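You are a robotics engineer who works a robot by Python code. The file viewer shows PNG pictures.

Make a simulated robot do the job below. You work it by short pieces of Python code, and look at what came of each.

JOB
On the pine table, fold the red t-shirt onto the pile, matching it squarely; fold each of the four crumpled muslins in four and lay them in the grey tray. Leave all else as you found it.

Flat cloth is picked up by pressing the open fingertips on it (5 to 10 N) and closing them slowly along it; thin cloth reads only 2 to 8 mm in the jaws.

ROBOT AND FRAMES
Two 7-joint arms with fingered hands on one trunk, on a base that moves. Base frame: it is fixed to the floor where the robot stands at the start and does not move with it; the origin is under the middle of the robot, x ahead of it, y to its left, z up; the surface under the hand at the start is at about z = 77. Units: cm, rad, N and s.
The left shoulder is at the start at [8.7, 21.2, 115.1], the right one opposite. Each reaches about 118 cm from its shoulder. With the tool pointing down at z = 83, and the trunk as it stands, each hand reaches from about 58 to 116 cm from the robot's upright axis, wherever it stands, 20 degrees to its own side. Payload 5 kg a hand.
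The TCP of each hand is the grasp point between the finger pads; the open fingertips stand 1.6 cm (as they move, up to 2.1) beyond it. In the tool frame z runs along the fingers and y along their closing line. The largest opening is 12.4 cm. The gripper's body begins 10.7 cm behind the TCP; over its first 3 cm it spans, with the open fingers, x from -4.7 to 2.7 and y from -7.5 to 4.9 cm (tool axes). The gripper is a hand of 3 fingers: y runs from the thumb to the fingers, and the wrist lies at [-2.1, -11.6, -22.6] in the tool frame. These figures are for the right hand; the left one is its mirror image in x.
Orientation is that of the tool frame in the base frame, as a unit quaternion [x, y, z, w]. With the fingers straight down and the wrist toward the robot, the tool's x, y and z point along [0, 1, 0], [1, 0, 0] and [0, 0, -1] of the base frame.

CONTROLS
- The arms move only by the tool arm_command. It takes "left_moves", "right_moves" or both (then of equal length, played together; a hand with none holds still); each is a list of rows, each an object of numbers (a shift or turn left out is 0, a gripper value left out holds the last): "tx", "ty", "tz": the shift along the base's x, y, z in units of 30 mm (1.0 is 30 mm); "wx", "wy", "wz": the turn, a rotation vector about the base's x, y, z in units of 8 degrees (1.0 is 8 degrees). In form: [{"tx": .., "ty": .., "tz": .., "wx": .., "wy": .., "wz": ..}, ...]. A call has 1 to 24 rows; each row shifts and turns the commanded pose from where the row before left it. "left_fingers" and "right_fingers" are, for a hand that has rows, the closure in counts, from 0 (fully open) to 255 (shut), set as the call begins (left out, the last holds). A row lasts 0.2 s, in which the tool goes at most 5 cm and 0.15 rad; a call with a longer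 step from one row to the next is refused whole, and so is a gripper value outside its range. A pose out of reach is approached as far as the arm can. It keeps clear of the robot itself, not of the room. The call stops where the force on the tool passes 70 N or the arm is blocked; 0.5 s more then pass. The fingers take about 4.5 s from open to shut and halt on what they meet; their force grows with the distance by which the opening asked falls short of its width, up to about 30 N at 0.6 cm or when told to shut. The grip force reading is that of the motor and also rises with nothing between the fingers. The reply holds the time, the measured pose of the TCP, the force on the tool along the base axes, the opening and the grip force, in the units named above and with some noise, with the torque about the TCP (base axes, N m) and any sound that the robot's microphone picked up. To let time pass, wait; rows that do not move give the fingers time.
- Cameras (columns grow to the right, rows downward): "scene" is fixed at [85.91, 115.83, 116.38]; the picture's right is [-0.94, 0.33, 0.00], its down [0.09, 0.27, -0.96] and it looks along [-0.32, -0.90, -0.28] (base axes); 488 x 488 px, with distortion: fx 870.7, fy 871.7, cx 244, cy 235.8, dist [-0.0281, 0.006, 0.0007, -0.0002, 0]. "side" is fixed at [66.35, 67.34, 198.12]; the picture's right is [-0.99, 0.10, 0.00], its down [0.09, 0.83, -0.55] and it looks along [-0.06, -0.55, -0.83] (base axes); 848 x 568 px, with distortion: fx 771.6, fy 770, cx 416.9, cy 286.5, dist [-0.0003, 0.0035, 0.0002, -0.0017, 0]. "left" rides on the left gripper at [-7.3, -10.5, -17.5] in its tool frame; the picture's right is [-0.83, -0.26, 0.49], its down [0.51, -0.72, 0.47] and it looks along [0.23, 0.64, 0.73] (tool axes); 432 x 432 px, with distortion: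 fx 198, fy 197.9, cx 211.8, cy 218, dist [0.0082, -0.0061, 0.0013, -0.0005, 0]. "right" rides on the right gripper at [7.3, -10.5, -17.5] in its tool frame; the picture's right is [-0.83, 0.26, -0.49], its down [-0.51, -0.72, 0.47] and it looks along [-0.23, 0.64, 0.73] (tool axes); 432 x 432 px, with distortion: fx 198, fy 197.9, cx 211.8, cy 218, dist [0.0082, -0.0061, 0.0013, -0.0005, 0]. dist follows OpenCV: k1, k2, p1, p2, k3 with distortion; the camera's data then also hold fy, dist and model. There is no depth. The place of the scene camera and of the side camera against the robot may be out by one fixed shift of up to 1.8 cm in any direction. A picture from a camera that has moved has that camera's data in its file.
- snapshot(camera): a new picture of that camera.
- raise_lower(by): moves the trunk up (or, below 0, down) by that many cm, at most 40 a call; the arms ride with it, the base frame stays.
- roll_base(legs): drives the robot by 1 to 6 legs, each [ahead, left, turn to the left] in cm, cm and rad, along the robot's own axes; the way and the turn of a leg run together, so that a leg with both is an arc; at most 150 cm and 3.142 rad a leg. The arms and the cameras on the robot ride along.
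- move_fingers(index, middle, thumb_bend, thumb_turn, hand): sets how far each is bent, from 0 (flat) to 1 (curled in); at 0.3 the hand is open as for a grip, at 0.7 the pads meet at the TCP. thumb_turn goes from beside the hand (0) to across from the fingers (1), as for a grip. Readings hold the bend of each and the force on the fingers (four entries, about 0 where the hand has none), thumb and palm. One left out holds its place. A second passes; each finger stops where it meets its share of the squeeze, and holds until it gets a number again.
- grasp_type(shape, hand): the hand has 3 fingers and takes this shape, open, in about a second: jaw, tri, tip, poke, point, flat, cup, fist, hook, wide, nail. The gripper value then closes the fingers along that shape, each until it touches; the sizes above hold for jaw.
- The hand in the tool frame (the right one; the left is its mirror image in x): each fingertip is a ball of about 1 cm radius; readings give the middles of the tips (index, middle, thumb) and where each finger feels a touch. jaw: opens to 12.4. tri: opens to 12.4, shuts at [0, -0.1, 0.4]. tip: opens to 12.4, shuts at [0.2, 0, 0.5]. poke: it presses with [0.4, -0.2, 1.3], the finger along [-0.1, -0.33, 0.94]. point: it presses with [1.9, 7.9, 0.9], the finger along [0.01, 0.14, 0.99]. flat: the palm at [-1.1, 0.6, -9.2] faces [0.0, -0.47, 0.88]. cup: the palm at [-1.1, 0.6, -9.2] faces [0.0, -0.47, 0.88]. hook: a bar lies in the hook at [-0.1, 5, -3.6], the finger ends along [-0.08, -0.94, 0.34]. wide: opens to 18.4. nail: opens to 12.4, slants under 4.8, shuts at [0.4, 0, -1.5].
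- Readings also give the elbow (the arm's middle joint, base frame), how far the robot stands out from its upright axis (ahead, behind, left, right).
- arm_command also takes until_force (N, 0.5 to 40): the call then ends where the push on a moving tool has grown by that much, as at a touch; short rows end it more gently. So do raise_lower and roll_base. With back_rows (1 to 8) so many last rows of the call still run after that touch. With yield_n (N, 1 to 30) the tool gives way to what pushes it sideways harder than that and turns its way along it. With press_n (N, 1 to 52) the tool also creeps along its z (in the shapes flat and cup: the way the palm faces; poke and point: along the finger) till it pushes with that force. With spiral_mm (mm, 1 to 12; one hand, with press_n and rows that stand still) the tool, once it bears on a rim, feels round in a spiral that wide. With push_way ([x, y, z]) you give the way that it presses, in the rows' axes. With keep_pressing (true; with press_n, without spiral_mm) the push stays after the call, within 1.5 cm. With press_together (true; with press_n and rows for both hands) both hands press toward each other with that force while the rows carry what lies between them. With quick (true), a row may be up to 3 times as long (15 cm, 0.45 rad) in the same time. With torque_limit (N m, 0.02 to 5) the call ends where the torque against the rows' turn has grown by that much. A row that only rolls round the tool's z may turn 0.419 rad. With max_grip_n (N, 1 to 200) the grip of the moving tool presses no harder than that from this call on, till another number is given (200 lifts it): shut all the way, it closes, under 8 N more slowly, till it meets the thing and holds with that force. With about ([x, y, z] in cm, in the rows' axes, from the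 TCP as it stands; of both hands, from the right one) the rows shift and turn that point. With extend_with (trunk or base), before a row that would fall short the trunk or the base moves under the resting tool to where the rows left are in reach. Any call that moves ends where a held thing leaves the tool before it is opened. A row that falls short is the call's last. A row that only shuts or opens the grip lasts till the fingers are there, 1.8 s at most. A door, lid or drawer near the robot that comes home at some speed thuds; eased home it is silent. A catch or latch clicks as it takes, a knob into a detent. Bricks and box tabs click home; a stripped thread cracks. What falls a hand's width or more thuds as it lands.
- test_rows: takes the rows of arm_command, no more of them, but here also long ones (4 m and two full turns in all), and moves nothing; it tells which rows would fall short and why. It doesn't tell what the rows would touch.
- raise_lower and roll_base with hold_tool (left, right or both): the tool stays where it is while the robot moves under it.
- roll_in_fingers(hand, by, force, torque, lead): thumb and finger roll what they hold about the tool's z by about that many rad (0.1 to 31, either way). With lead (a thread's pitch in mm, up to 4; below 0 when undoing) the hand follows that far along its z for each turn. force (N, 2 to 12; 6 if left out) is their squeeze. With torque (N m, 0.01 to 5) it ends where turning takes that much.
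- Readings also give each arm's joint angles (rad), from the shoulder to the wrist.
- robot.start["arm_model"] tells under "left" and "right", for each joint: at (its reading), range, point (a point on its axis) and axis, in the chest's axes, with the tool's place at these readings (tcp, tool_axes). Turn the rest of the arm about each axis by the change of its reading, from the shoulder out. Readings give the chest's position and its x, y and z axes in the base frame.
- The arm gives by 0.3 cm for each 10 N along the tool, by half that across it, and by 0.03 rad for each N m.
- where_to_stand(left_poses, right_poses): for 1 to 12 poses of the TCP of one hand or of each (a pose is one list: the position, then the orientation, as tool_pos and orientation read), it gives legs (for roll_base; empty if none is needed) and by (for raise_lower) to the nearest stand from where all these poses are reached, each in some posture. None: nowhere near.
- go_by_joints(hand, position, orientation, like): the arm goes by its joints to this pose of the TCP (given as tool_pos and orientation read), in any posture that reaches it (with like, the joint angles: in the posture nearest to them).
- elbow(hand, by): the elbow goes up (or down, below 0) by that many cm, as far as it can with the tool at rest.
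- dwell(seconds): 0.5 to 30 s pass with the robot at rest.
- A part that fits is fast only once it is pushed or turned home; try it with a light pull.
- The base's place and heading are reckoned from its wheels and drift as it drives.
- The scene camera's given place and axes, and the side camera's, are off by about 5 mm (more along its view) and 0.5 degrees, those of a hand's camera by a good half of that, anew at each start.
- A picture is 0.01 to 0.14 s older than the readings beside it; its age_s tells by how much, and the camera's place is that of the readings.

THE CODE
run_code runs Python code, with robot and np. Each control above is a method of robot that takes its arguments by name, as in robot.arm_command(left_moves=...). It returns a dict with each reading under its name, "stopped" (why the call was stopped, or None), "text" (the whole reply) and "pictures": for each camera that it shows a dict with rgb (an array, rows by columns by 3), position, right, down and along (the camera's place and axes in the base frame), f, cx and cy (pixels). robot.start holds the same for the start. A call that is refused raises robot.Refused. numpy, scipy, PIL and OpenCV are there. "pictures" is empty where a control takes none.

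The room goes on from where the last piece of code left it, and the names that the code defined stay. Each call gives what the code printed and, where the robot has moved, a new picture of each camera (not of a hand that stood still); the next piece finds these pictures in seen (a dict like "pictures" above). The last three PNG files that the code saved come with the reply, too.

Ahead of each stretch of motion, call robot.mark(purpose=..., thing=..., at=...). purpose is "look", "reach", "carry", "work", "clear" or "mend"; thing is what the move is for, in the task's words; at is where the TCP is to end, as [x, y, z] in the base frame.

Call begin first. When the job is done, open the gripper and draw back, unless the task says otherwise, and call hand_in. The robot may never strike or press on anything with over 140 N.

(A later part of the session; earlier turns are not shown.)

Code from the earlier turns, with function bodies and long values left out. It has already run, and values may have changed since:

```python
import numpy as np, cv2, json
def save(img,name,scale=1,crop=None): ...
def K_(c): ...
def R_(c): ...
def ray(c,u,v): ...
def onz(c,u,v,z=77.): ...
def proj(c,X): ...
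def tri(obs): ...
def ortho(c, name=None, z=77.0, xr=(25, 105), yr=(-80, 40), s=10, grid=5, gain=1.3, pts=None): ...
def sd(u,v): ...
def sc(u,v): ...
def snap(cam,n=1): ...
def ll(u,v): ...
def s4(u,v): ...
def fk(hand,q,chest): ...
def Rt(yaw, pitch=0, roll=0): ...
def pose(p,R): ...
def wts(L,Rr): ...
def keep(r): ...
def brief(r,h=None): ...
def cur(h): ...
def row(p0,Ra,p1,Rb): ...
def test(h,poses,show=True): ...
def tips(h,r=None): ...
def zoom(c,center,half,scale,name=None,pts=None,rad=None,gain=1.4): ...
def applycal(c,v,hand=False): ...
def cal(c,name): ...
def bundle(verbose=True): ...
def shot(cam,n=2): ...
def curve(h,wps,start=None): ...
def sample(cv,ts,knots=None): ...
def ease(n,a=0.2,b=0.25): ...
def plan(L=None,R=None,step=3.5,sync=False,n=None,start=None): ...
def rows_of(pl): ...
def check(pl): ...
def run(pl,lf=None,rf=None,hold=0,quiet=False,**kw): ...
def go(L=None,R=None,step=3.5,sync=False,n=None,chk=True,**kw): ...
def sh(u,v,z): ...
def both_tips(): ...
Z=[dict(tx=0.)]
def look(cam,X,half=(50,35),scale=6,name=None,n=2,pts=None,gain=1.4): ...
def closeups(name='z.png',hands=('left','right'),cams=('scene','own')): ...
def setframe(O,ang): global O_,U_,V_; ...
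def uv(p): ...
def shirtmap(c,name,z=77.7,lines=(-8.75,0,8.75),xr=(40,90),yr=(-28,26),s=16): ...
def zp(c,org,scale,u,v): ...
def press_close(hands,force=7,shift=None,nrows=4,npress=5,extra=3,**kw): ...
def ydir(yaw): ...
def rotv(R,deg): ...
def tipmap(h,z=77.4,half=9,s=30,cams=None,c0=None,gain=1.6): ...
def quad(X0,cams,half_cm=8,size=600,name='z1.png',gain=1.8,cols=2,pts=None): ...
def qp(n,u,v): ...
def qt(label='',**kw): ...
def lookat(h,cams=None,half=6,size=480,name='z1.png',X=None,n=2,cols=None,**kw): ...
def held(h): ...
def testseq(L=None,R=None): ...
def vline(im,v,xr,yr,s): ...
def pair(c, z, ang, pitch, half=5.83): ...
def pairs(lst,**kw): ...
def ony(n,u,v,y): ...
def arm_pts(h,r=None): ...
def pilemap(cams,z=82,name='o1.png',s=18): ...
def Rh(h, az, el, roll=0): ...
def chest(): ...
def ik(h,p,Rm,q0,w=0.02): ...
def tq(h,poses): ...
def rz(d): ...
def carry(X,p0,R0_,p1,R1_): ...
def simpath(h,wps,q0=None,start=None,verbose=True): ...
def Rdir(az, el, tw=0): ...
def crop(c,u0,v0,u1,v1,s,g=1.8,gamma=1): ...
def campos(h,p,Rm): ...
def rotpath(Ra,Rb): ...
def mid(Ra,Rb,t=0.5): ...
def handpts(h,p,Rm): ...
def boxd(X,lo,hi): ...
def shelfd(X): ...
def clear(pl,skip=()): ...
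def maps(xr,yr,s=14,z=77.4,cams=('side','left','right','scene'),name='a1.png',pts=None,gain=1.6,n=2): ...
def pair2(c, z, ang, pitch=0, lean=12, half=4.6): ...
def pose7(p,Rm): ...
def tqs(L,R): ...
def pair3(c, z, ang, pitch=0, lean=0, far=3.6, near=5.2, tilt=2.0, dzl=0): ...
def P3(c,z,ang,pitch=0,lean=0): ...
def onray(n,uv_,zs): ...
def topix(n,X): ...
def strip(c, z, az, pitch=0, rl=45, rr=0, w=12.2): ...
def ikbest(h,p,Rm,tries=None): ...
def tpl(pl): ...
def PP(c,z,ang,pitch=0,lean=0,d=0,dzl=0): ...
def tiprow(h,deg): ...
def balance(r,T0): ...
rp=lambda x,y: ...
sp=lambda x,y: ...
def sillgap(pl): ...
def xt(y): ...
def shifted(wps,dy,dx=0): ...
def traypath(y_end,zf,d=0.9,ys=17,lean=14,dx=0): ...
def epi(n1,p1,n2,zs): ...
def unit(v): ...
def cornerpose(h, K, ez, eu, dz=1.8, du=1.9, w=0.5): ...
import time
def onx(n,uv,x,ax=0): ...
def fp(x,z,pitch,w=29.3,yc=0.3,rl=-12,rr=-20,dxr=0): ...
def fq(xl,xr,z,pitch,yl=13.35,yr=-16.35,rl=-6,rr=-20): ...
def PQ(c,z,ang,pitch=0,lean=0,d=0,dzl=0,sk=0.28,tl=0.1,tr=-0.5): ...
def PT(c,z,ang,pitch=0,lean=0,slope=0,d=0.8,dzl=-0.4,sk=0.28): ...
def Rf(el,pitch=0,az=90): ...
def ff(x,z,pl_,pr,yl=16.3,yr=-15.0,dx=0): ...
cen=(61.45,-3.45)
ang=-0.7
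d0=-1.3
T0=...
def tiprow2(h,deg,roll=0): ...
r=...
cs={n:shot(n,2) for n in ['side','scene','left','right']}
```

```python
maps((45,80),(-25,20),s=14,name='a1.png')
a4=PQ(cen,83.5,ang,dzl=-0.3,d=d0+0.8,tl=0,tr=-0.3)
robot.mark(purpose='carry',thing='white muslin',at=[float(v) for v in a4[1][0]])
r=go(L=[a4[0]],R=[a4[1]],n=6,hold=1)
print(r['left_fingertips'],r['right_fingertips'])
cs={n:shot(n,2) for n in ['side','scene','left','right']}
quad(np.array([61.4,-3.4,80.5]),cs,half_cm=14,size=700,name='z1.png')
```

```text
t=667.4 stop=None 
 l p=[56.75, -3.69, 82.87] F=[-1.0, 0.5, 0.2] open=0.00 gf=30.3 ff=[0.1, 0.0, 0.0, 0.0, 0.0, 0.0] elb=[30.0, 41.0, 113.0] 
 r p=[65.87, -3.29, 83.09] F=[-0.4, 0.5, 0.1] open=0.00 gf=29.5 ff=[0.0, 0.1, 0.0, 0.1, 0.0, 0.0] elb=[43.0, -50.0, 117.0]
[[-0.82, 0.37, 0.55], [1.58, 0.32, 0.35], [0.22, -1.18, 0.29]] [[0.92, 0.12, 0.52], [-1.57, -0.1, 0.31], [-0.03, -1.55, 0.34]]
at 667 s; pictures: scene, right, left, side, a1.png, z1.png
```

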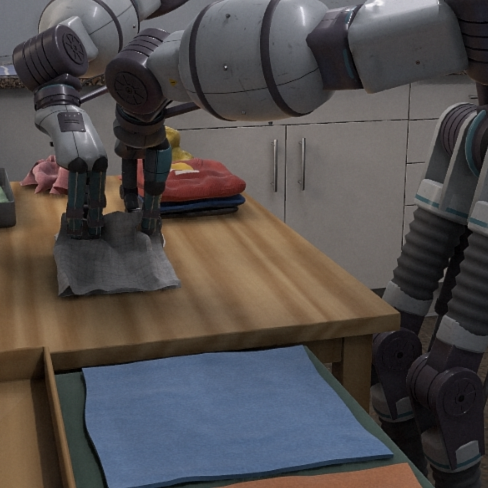

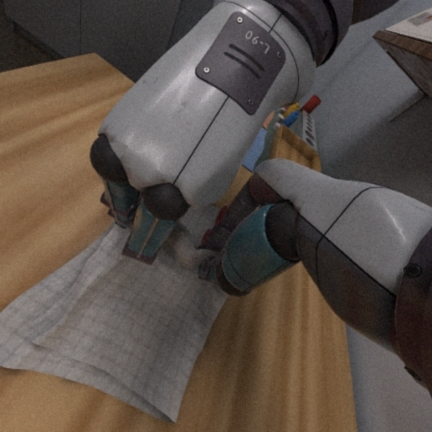

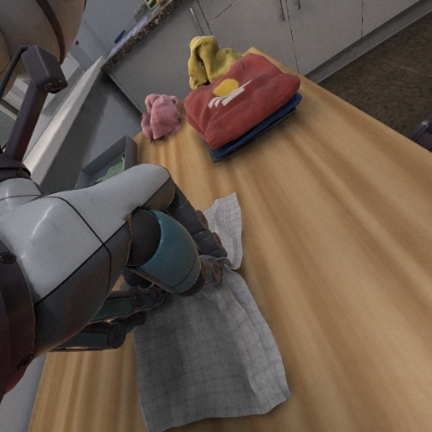

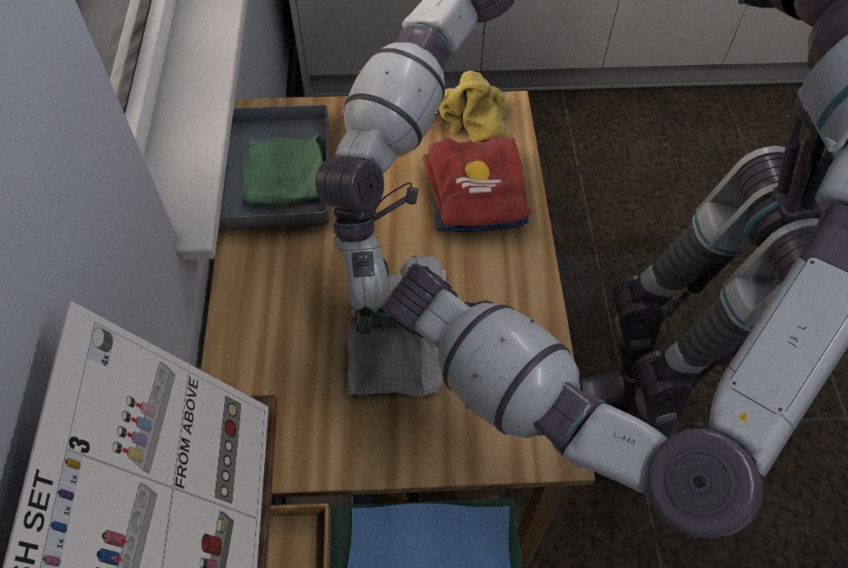

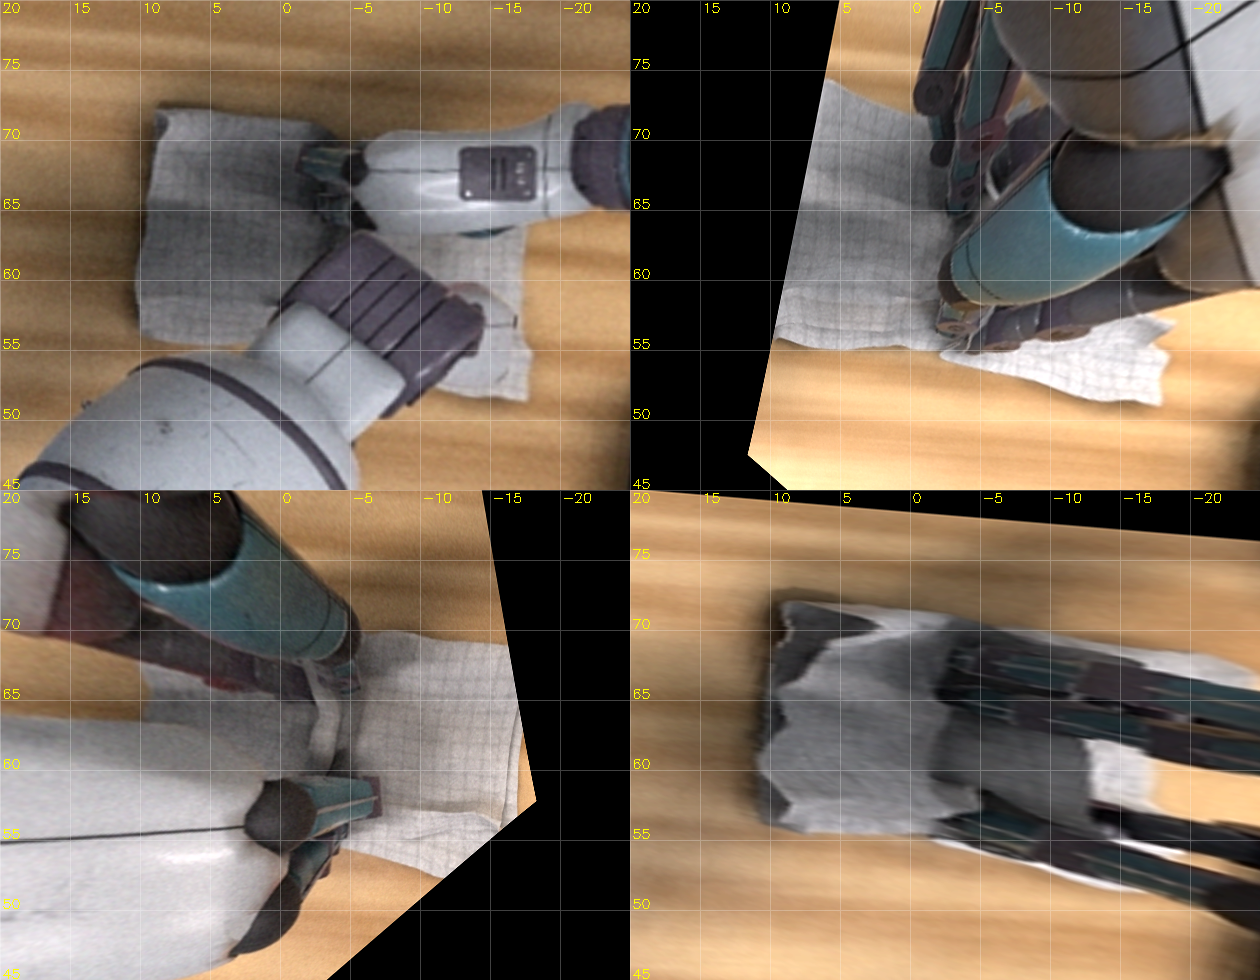

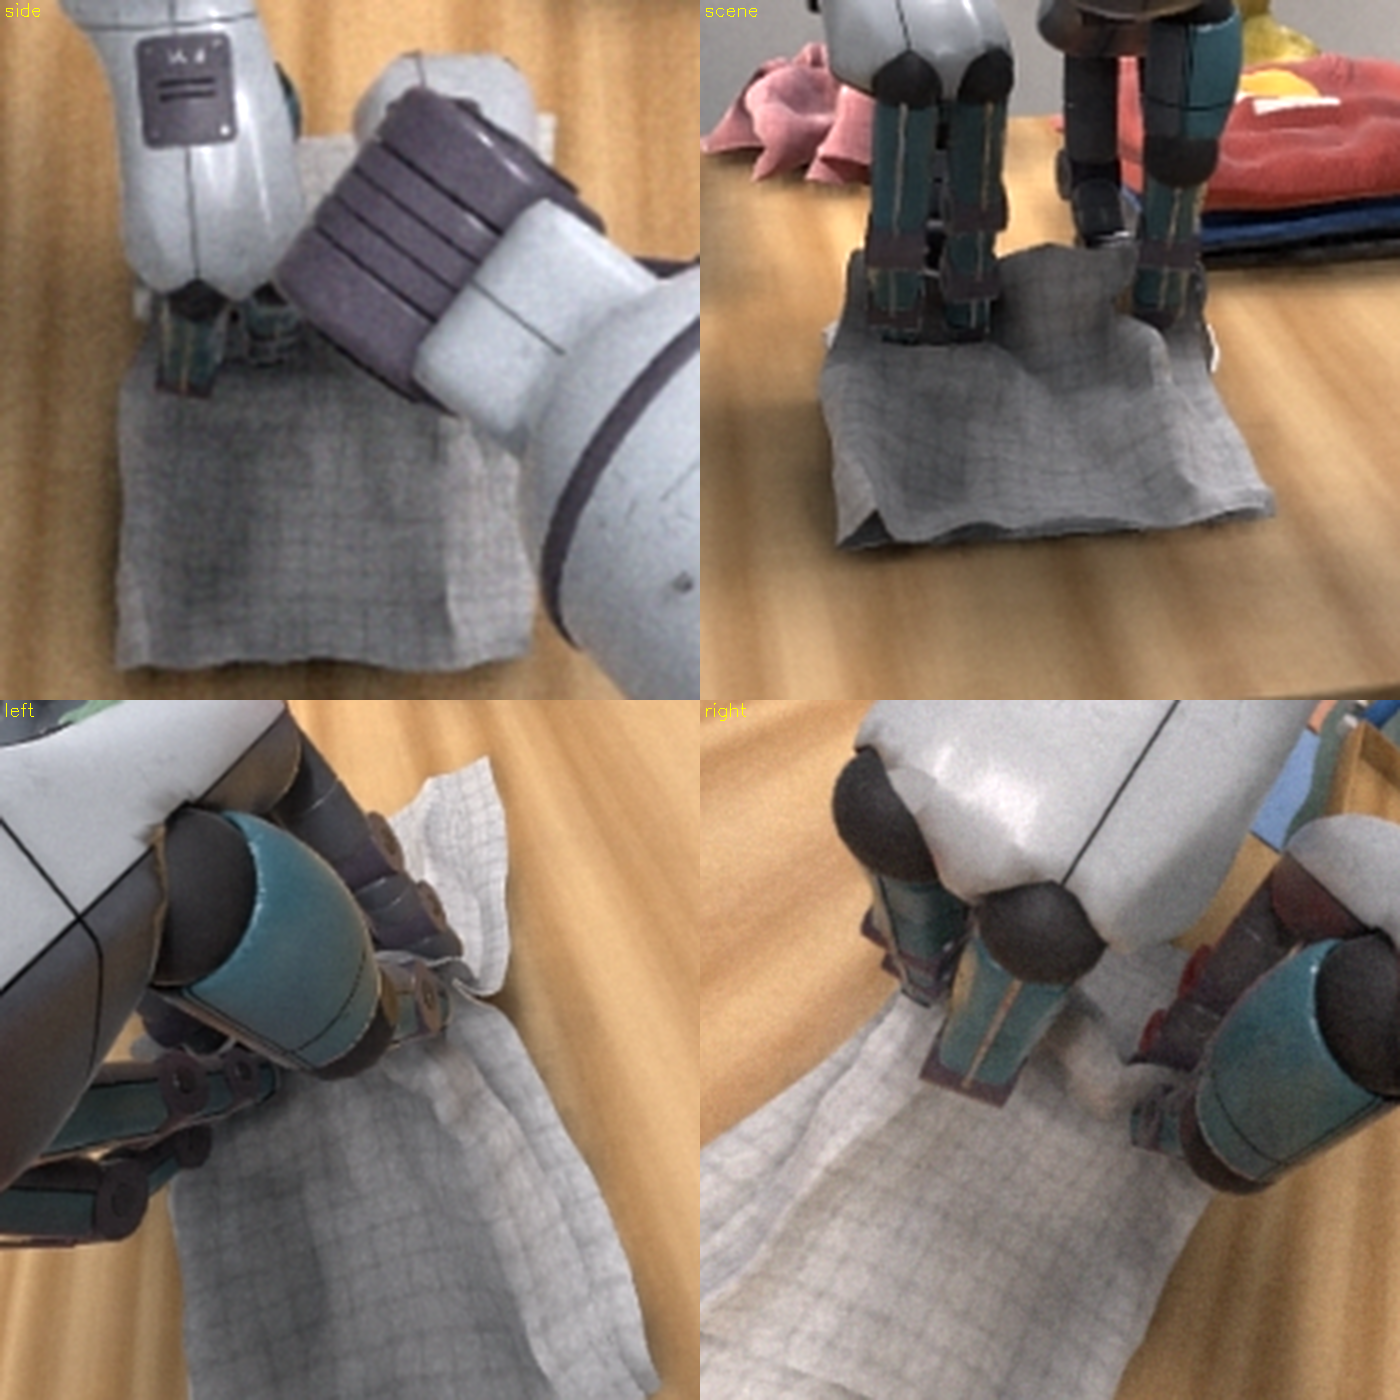

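```python
d1=d0+0.8
a5=PQ((61.5,-3.6),91,ang,dzl=-0.2,d=d1,tl=0,tr=-0.3)
a6=PQ((63.5,-6.5),98.5,-1.5,pitch=2,lean=2,dzl=-0.1,d=d1,tl=0,tr=-0.3)
robot.mark(purpose='carry',thing='white muslin',at=[float(v) for v in a6[1][0]])
r=go(L=[a5[0],a6[0]],R=[a5[1],a6[1]],step=2.2,sync=True)
time.sleep(2)
cs={n:shot(n,2) for n in ['side','scene','left','right']}
quad(np.array([63.5,-6.5,90.5]),cs,half_cm=14,size=700,name='z1.png')
```

```text
t=669.9 stop=None 
 l p=[58.69, -6.65, 98.35] F=[-1.0, 0.7, -0.3] open=0.00 gf=30.3 ff=[0.0, 0.0, 0.0, 0.0, 0.0, 0.0] elb=[34.0, 41.0, 119.0] 
 r p=[67.94, -6.28, 98.44] F=[-0.5, 0.3, -0.1] open=0.00 gf=30.1 ff=[0.0, 0.0, 0.0, 0.0, 0.1, 0.1] elb=[44.0, -54.0, 126.0]
at 671 s; pictures: scene, right, left, side, z1.png
```

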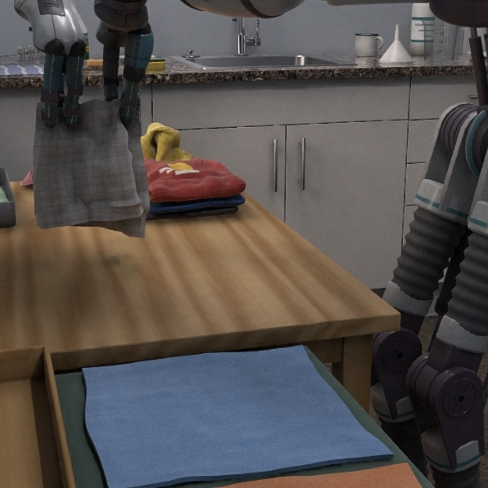

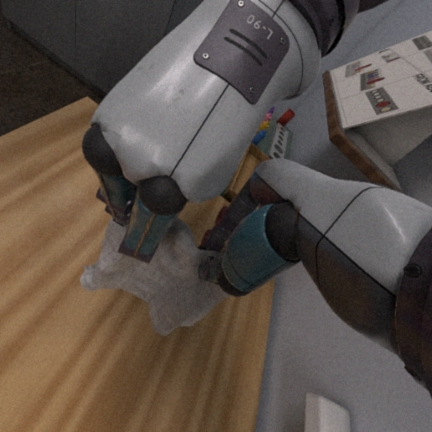

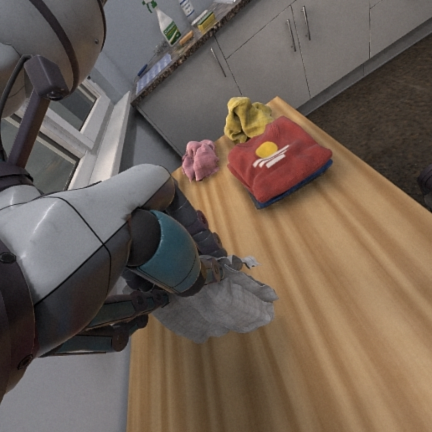

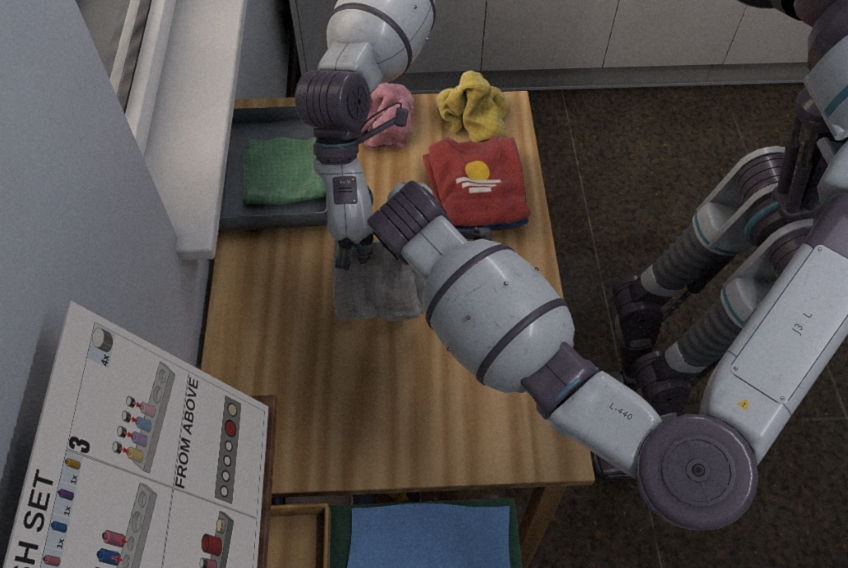

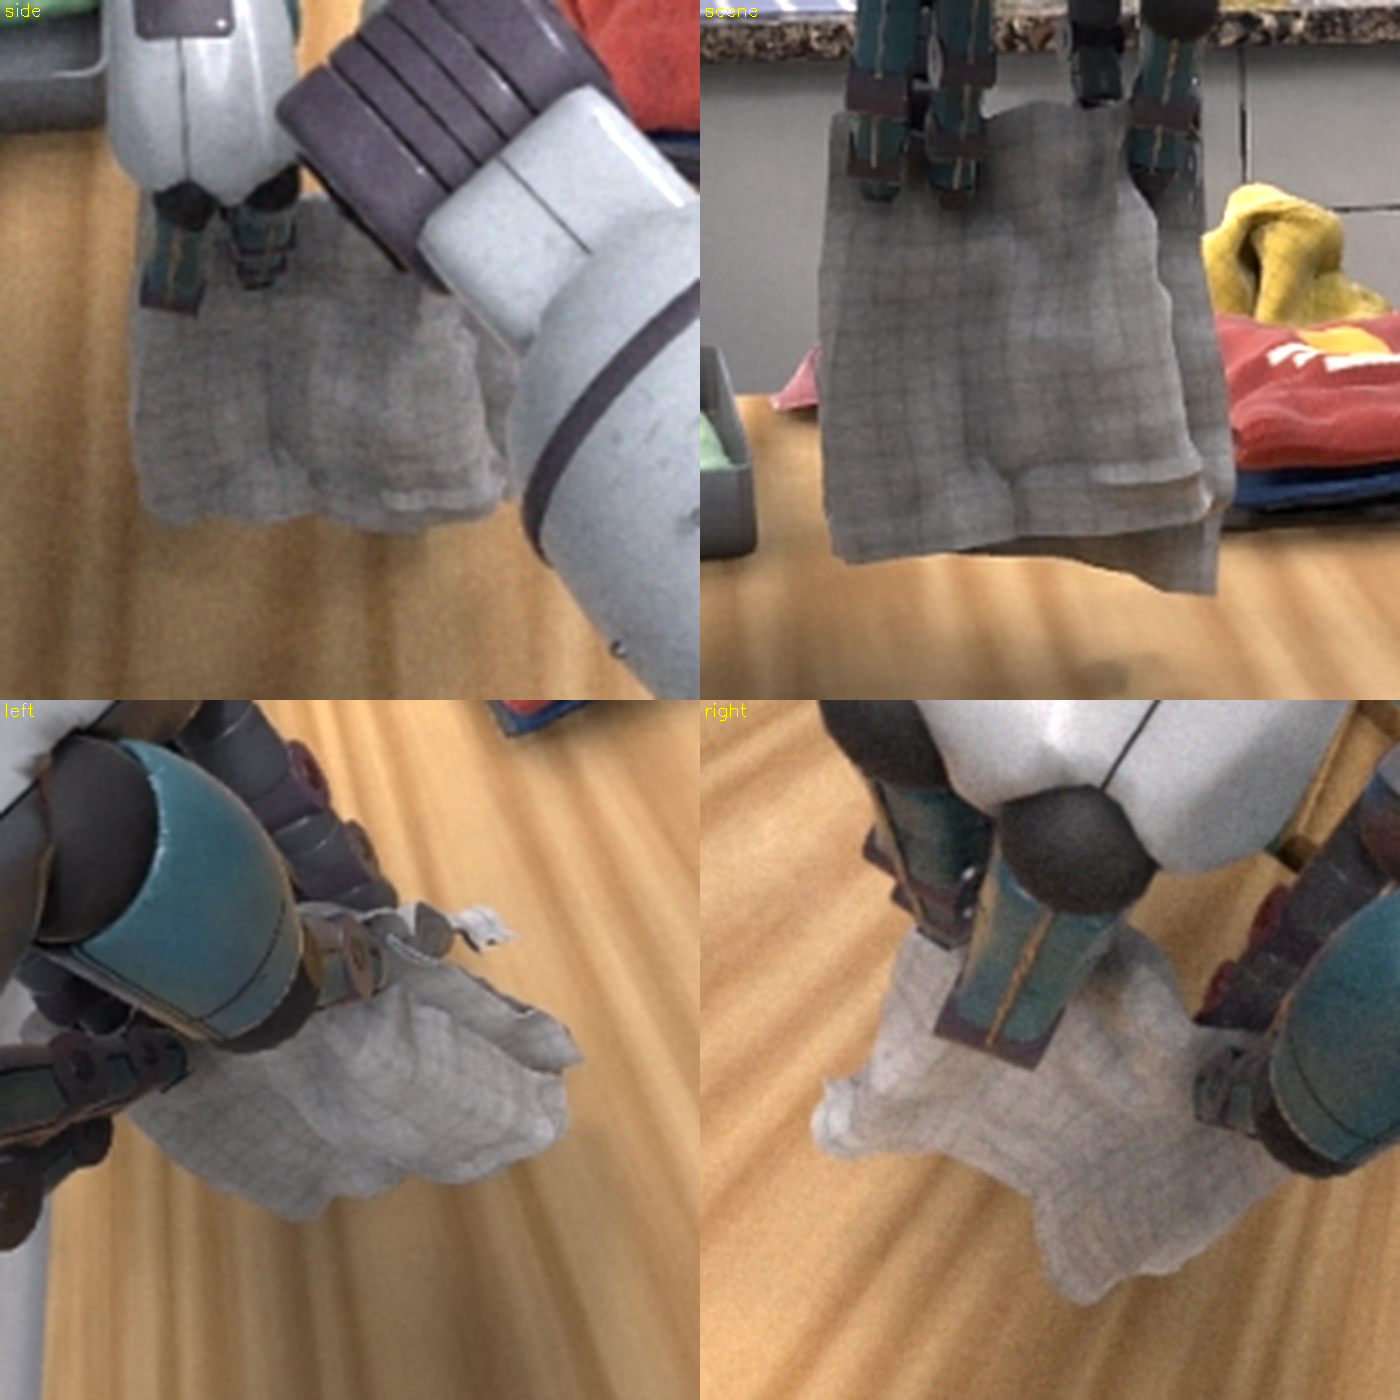

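```python
for nm,uv,y in [('far top',(833,115),-6.3),('far low',(835,560),-5),('near top',(1200,110),-6.5),('near low',(1232,490),-5),('near low back',(1215,595),-8),('near low front',(1205,520),-4.5)]:
    print(nm,onx('scene',uv,y,1))
s1,s2=traypath(-41.5,78.7,d=-0.5,dx=0)
for s in s1+s2: print(s[0][0],s[1][0])
pl=plan([s[0] for s in s1+s2],[s[1] for s in s1+s2],step=2.5,sync=True)
print(tpl(pl),sillgap(pl)); clear(pl)
maps((68,100),(-65,-25),s=18,z=78.2,cams=('side','left'),name='a1.png')
```

```text
far top [ 71.4  -6.3 100.3]
far low [72.5 -5.  83.2]
near top [57.1 -6.5 99.9]
near low [56.6 -5.  84.7]
near low back [56.7 -8.  79.5]
near low front [57.8 -4.5 83.7]
[ 76.29436082 -48.21829473 100.7       ] [ 85.47816723 -48.76391336 100.7       ]
[ 76.95336082 -56.71829473  98.7       ] [ 86.13716723 -57.26391336  98.7       ]
[ 77.25336082 -58.21829473  95.2       ] [ 86.43716723 -58.76391336  95.2       ]
[ 77.39836082 -55.71829473  93.        ] [ 86.58216723 -56.26391336  93.        ]
[ 77.71736082 -50.21829473  91.        ] [ 86.90116723 -50.76391336  91.        ]
[ 78.00736082 -45.21829473  87.4       ] [ 87.19116723 -45.76391336  87.4       ]
[ 78.23936082 -41.21829473  83.3       ] [ 87.42316723 -41.76391336  83.3       ]
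OK (0.5, 'right', 36, (-3.7, 2, -3))
left {'sill': (6.5, 'wrist', 43), 'table': (5.9, 'thumb', 43)}
right {'sill': (-0.6, 'body', 42), 'wall': (5.7, 'wrist', 43), 'table': (7.1, 'knuckle', 43)}
at 671 s; pictures: scene, side, a1.png
```

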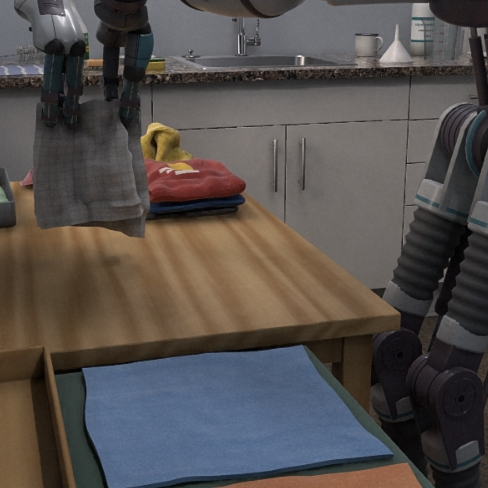

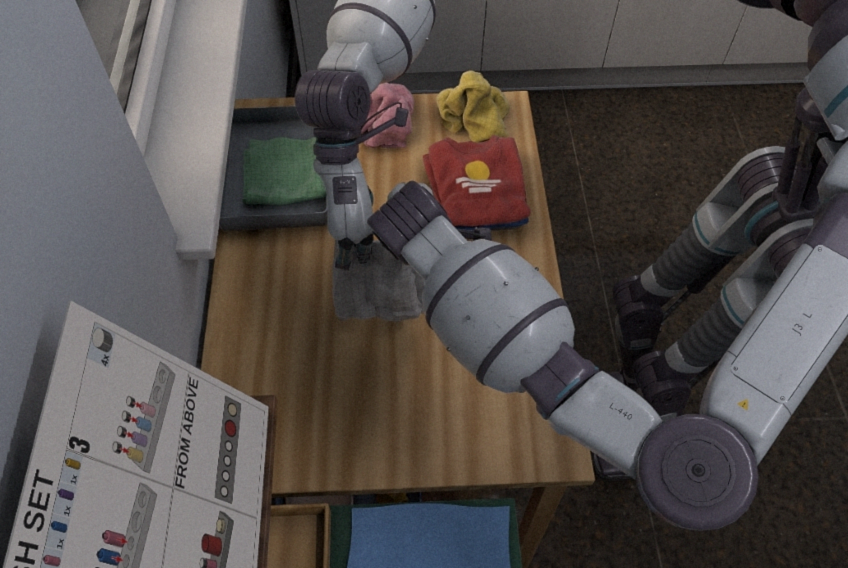

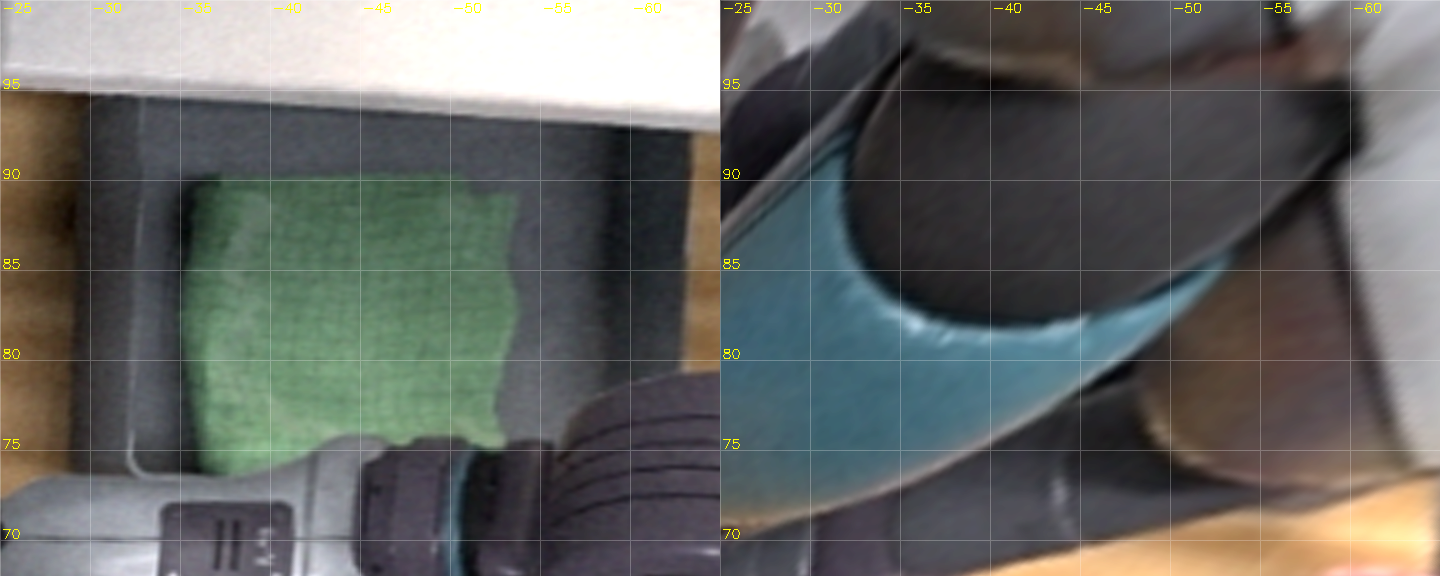

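```python
def traypath2(y_end,zf,d,ys=16.5,lean=14,dx=0,ang=-3.4,z0=22,**kw):
    W=[((xt(-44)-3.5,y_end-ys+14),zf+z0+0.5,11,10),((xt(y_end-ys)-0.3,y_end-ys+1.5),zf+z0-1.5,19,13),((xt(y_end-ys),y_end-ys),zf+17.5,22,lean)]
    W2=[((xt(y_end-ys+2),y_end-ys+2),zf+14.5,25,lean),((xt(y_end-9),y_end-9),zf+12.0,30,lean),((xt(y_end-4),y_end-4),zf+8.5,35,lean),((xt(y_end),y_end),zf+4.4,38,lean)]
    f=lambda W:[PQ((c[0]+dx,c[1]),z,ang,p,l,d=d,**kw) for c,z,p,l in W]
    return f(W),f(W2)
kq=dict(tl=0,tr=-0.3,dzl=-0.1)
s1,s2=traypath2(-39.5,79.3,d1,dx=-0.7,**kq)
s0=PQ((70,-23),101.5,-2.5,6,6,d=d1,**kq)
pl=plan([s[0] for s in [s0]+s1+s2],[s[1] for s in [s0]+s1+s2],step=2.5,sync=True)
print(tpl(pl),sillgap(pl)); clear(pl)
if tpl(pl)=='OK' and sillgap(pl)[0]>=1:
    robot.mark(purpose='carry',thing='white muslin',at=[float(v) for v in s2[-1][1][0]])
    r=go(L=[s[0] for s in [s0]+s1],R=[s[1] for s in [s0]+s1],step=2.6,sync=True)
    time.sleep(2)
    cs={n:shot(n,2) for n in ['side','scene','left','right']}
    quad(np.array([82,-52,86.5]),cs,half_cm=18,size=700,name='z1.png')
```

```text
OK (1.2, 'right', 35, (-3.7, 2, -3))
left {'sill': (7.2, 'wrist', 42), 'table': (6.3, 'thumb', 42)}
right {'sill': (-0.0, 'body', 42), 'wall': (6.3, 'wrist', 42), 'table': (7.3, 'knuckle', 42)}
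t=678.6 stop=None 
 l p=[76.75, -55.98, 96.71] F=[-0.2, 0.7, 0.2] open=0.00 gf=29.7 ff=[0.0, 0.0, 0.0, 0.0, 0.1, 0.0] elb=[46.0, -4.0, 120.0] 
 r p=[85.94, -56.09, 96.83] F=[-0.5, 0.7, 0.6] open=0.00 gf=30.2 ff=[0.0, 0.0, 0.0, 0.0, 0.1, 0.0] elb=[39.0, -63.0, 128.0]
at 679 s; pictures: scene, right, left, side, z1.png
```

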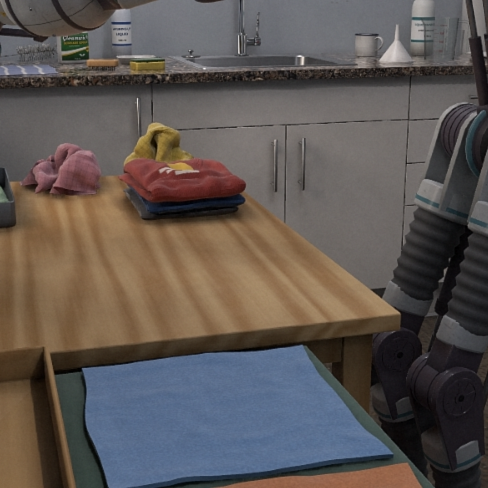

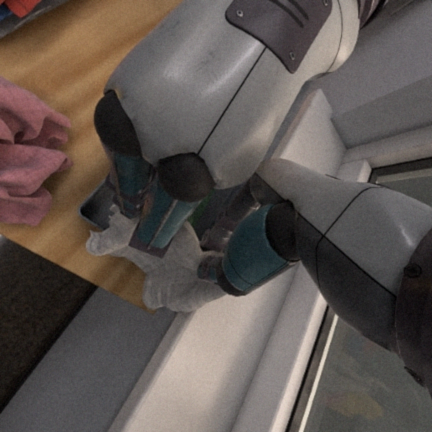

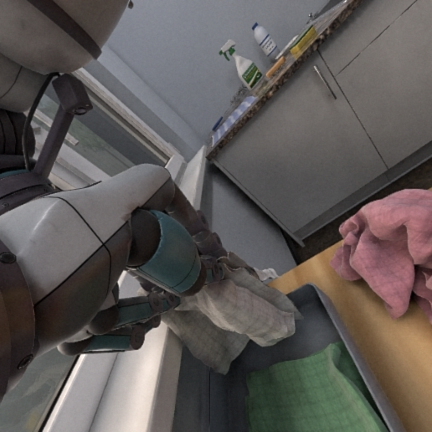

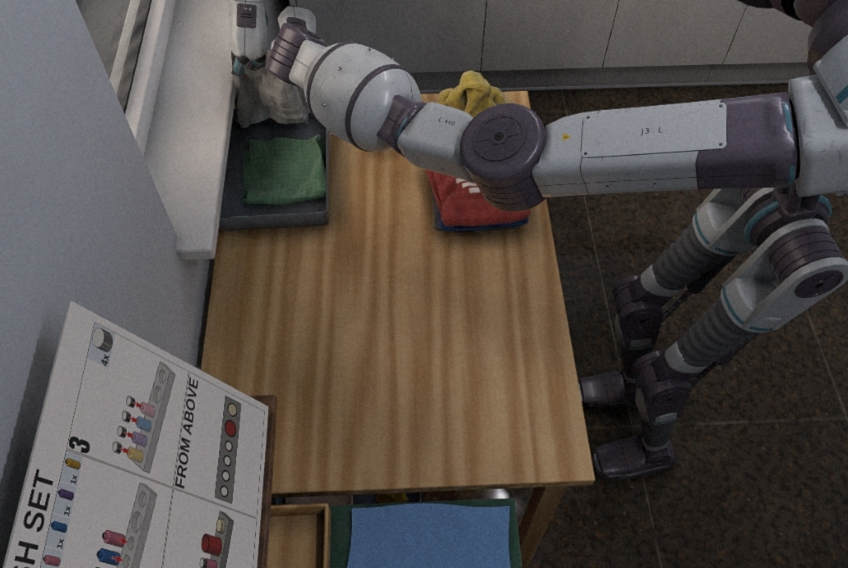

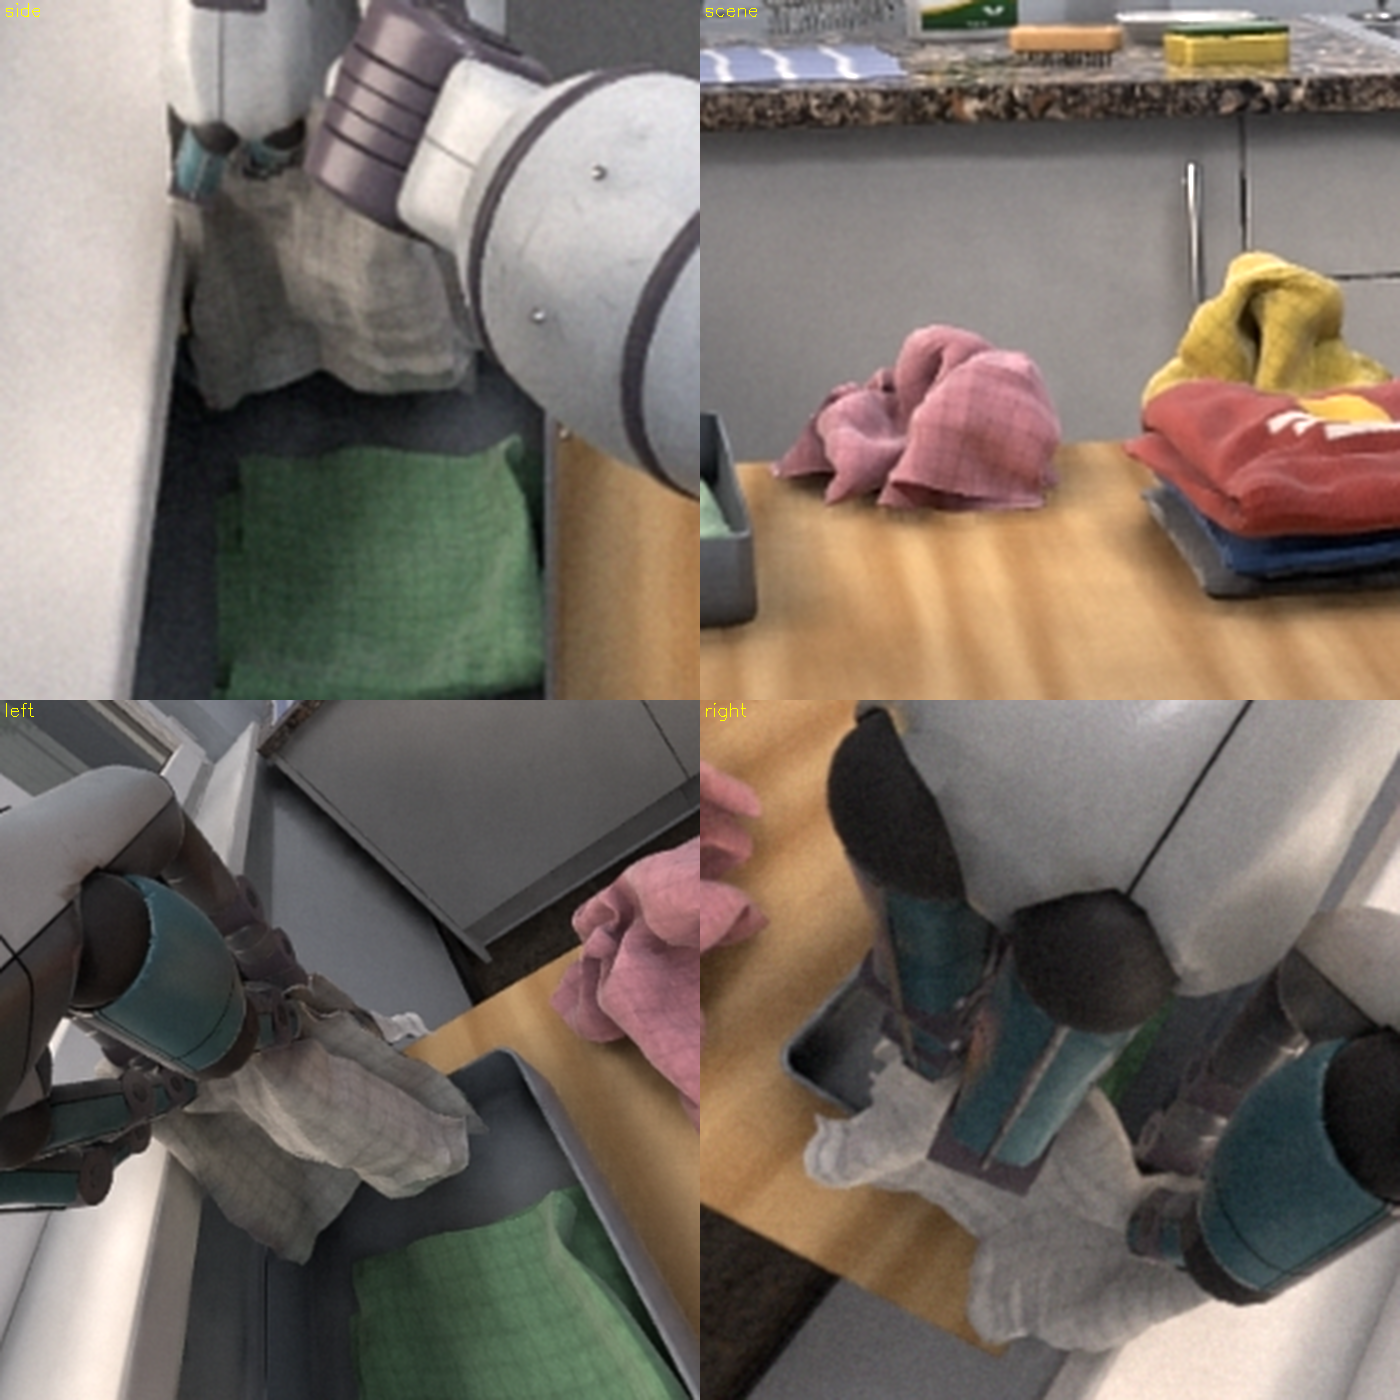

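```python
qt('far front',side=(215,408),left=(305,1262))
qt('near front',side=(462,388),left=(455,1178))
qt('near front inner',left=(485,1132),side=(478,345))
qt('back near tip',left=(425,1025),right=(822,1120))
qt('tray corner',left=(505,1050),right=(792,1062))
quad(np.array([78,-59,83]),{n:cs[n] for n in ['left','right']},half_cm=12,size=800,name='z1.png',gain=2.2)
```

```text
far front [ 89.8  -53.41  81.91] [0.12 0.12]
near front [ 77.03 -52.39  83.53] [0.32 0.32]
near front inner [ 75.37 -54.28  83.73] [0.64 0.64]
back near tip [ 75.19 -60.3   85.12] [0.25 0.25]
tray corner [ 72.63 -58.71  81.41] [0.32 0.32]
at 679 s; pictures: z1.png
```

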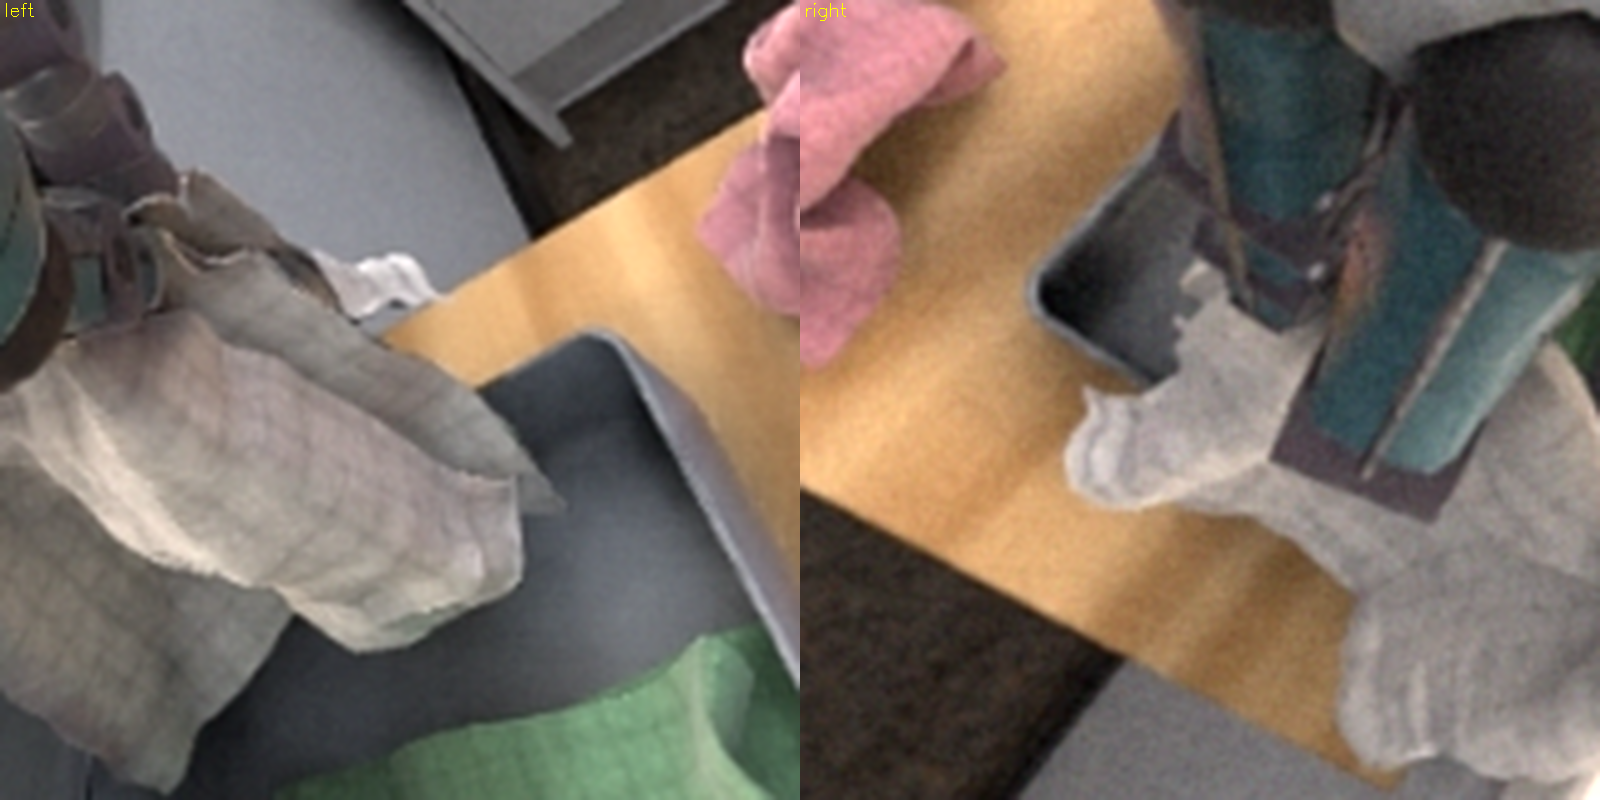

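```python
W=[(-55.2,93.8,24),(-51,92.0,28),(-46.5,89.8,32),(-42,86.8,36),(-38.8,83.7,38)]
s2=[PQ((xt(y)-0.7,y),z,-3.4,p,14,d=d1,**kq) for y,z,p in W]
pl=plan([s[0] for s in s2],[s[1] for s in s2],step=1.6,sync=True)
print(tpl(pl),sillgap(pl)); clear(pl)
if tpl(pl)=='OK' and sillgap(pl)[0]>=1:
    r=run(pl)
    time.sleep(1)
    cs={n:shot(n,2) for n in ['side','scene','left','right']}
    quad(np.array([82,-45,80.5]),cs,half_cm=16,size=700,name='z1.png',gain=2.2)
```

```text
OK (1.2, 'right', 13, (-3.7, 2, -3))
left {'sill': (7.2, 'wrist', 20), 'table': (6.3, 'thumb', 20)}
right {'sill': (-0.1, 'body', 20), 'wall': (6.3, 'wrist', 20), 'table': (7.3, 'knuckle', 20)}
t=683.5 stop=None 
 l p=[77.64, -38.81, 83.6] F=[-0.8, 0.7, 0.3] open=0.00 gf=29.8 ff=[0.0, 0.0, 0.0, 0.0, 0.0, 0.0] elb=[40.0, 8.0, 107.0] 
 r p=[86.92, -38.87, 83.66] F=[-0.4, 1.3, 0.8] open=0.00 gf=29.9 ff=[0.1, 0.0, 0.1, 0.0, 0.0, 0.0] elb=[45.0, -50.0, 123.0]
at 684 s; pictures: scene, right, left, side, z1.png
```

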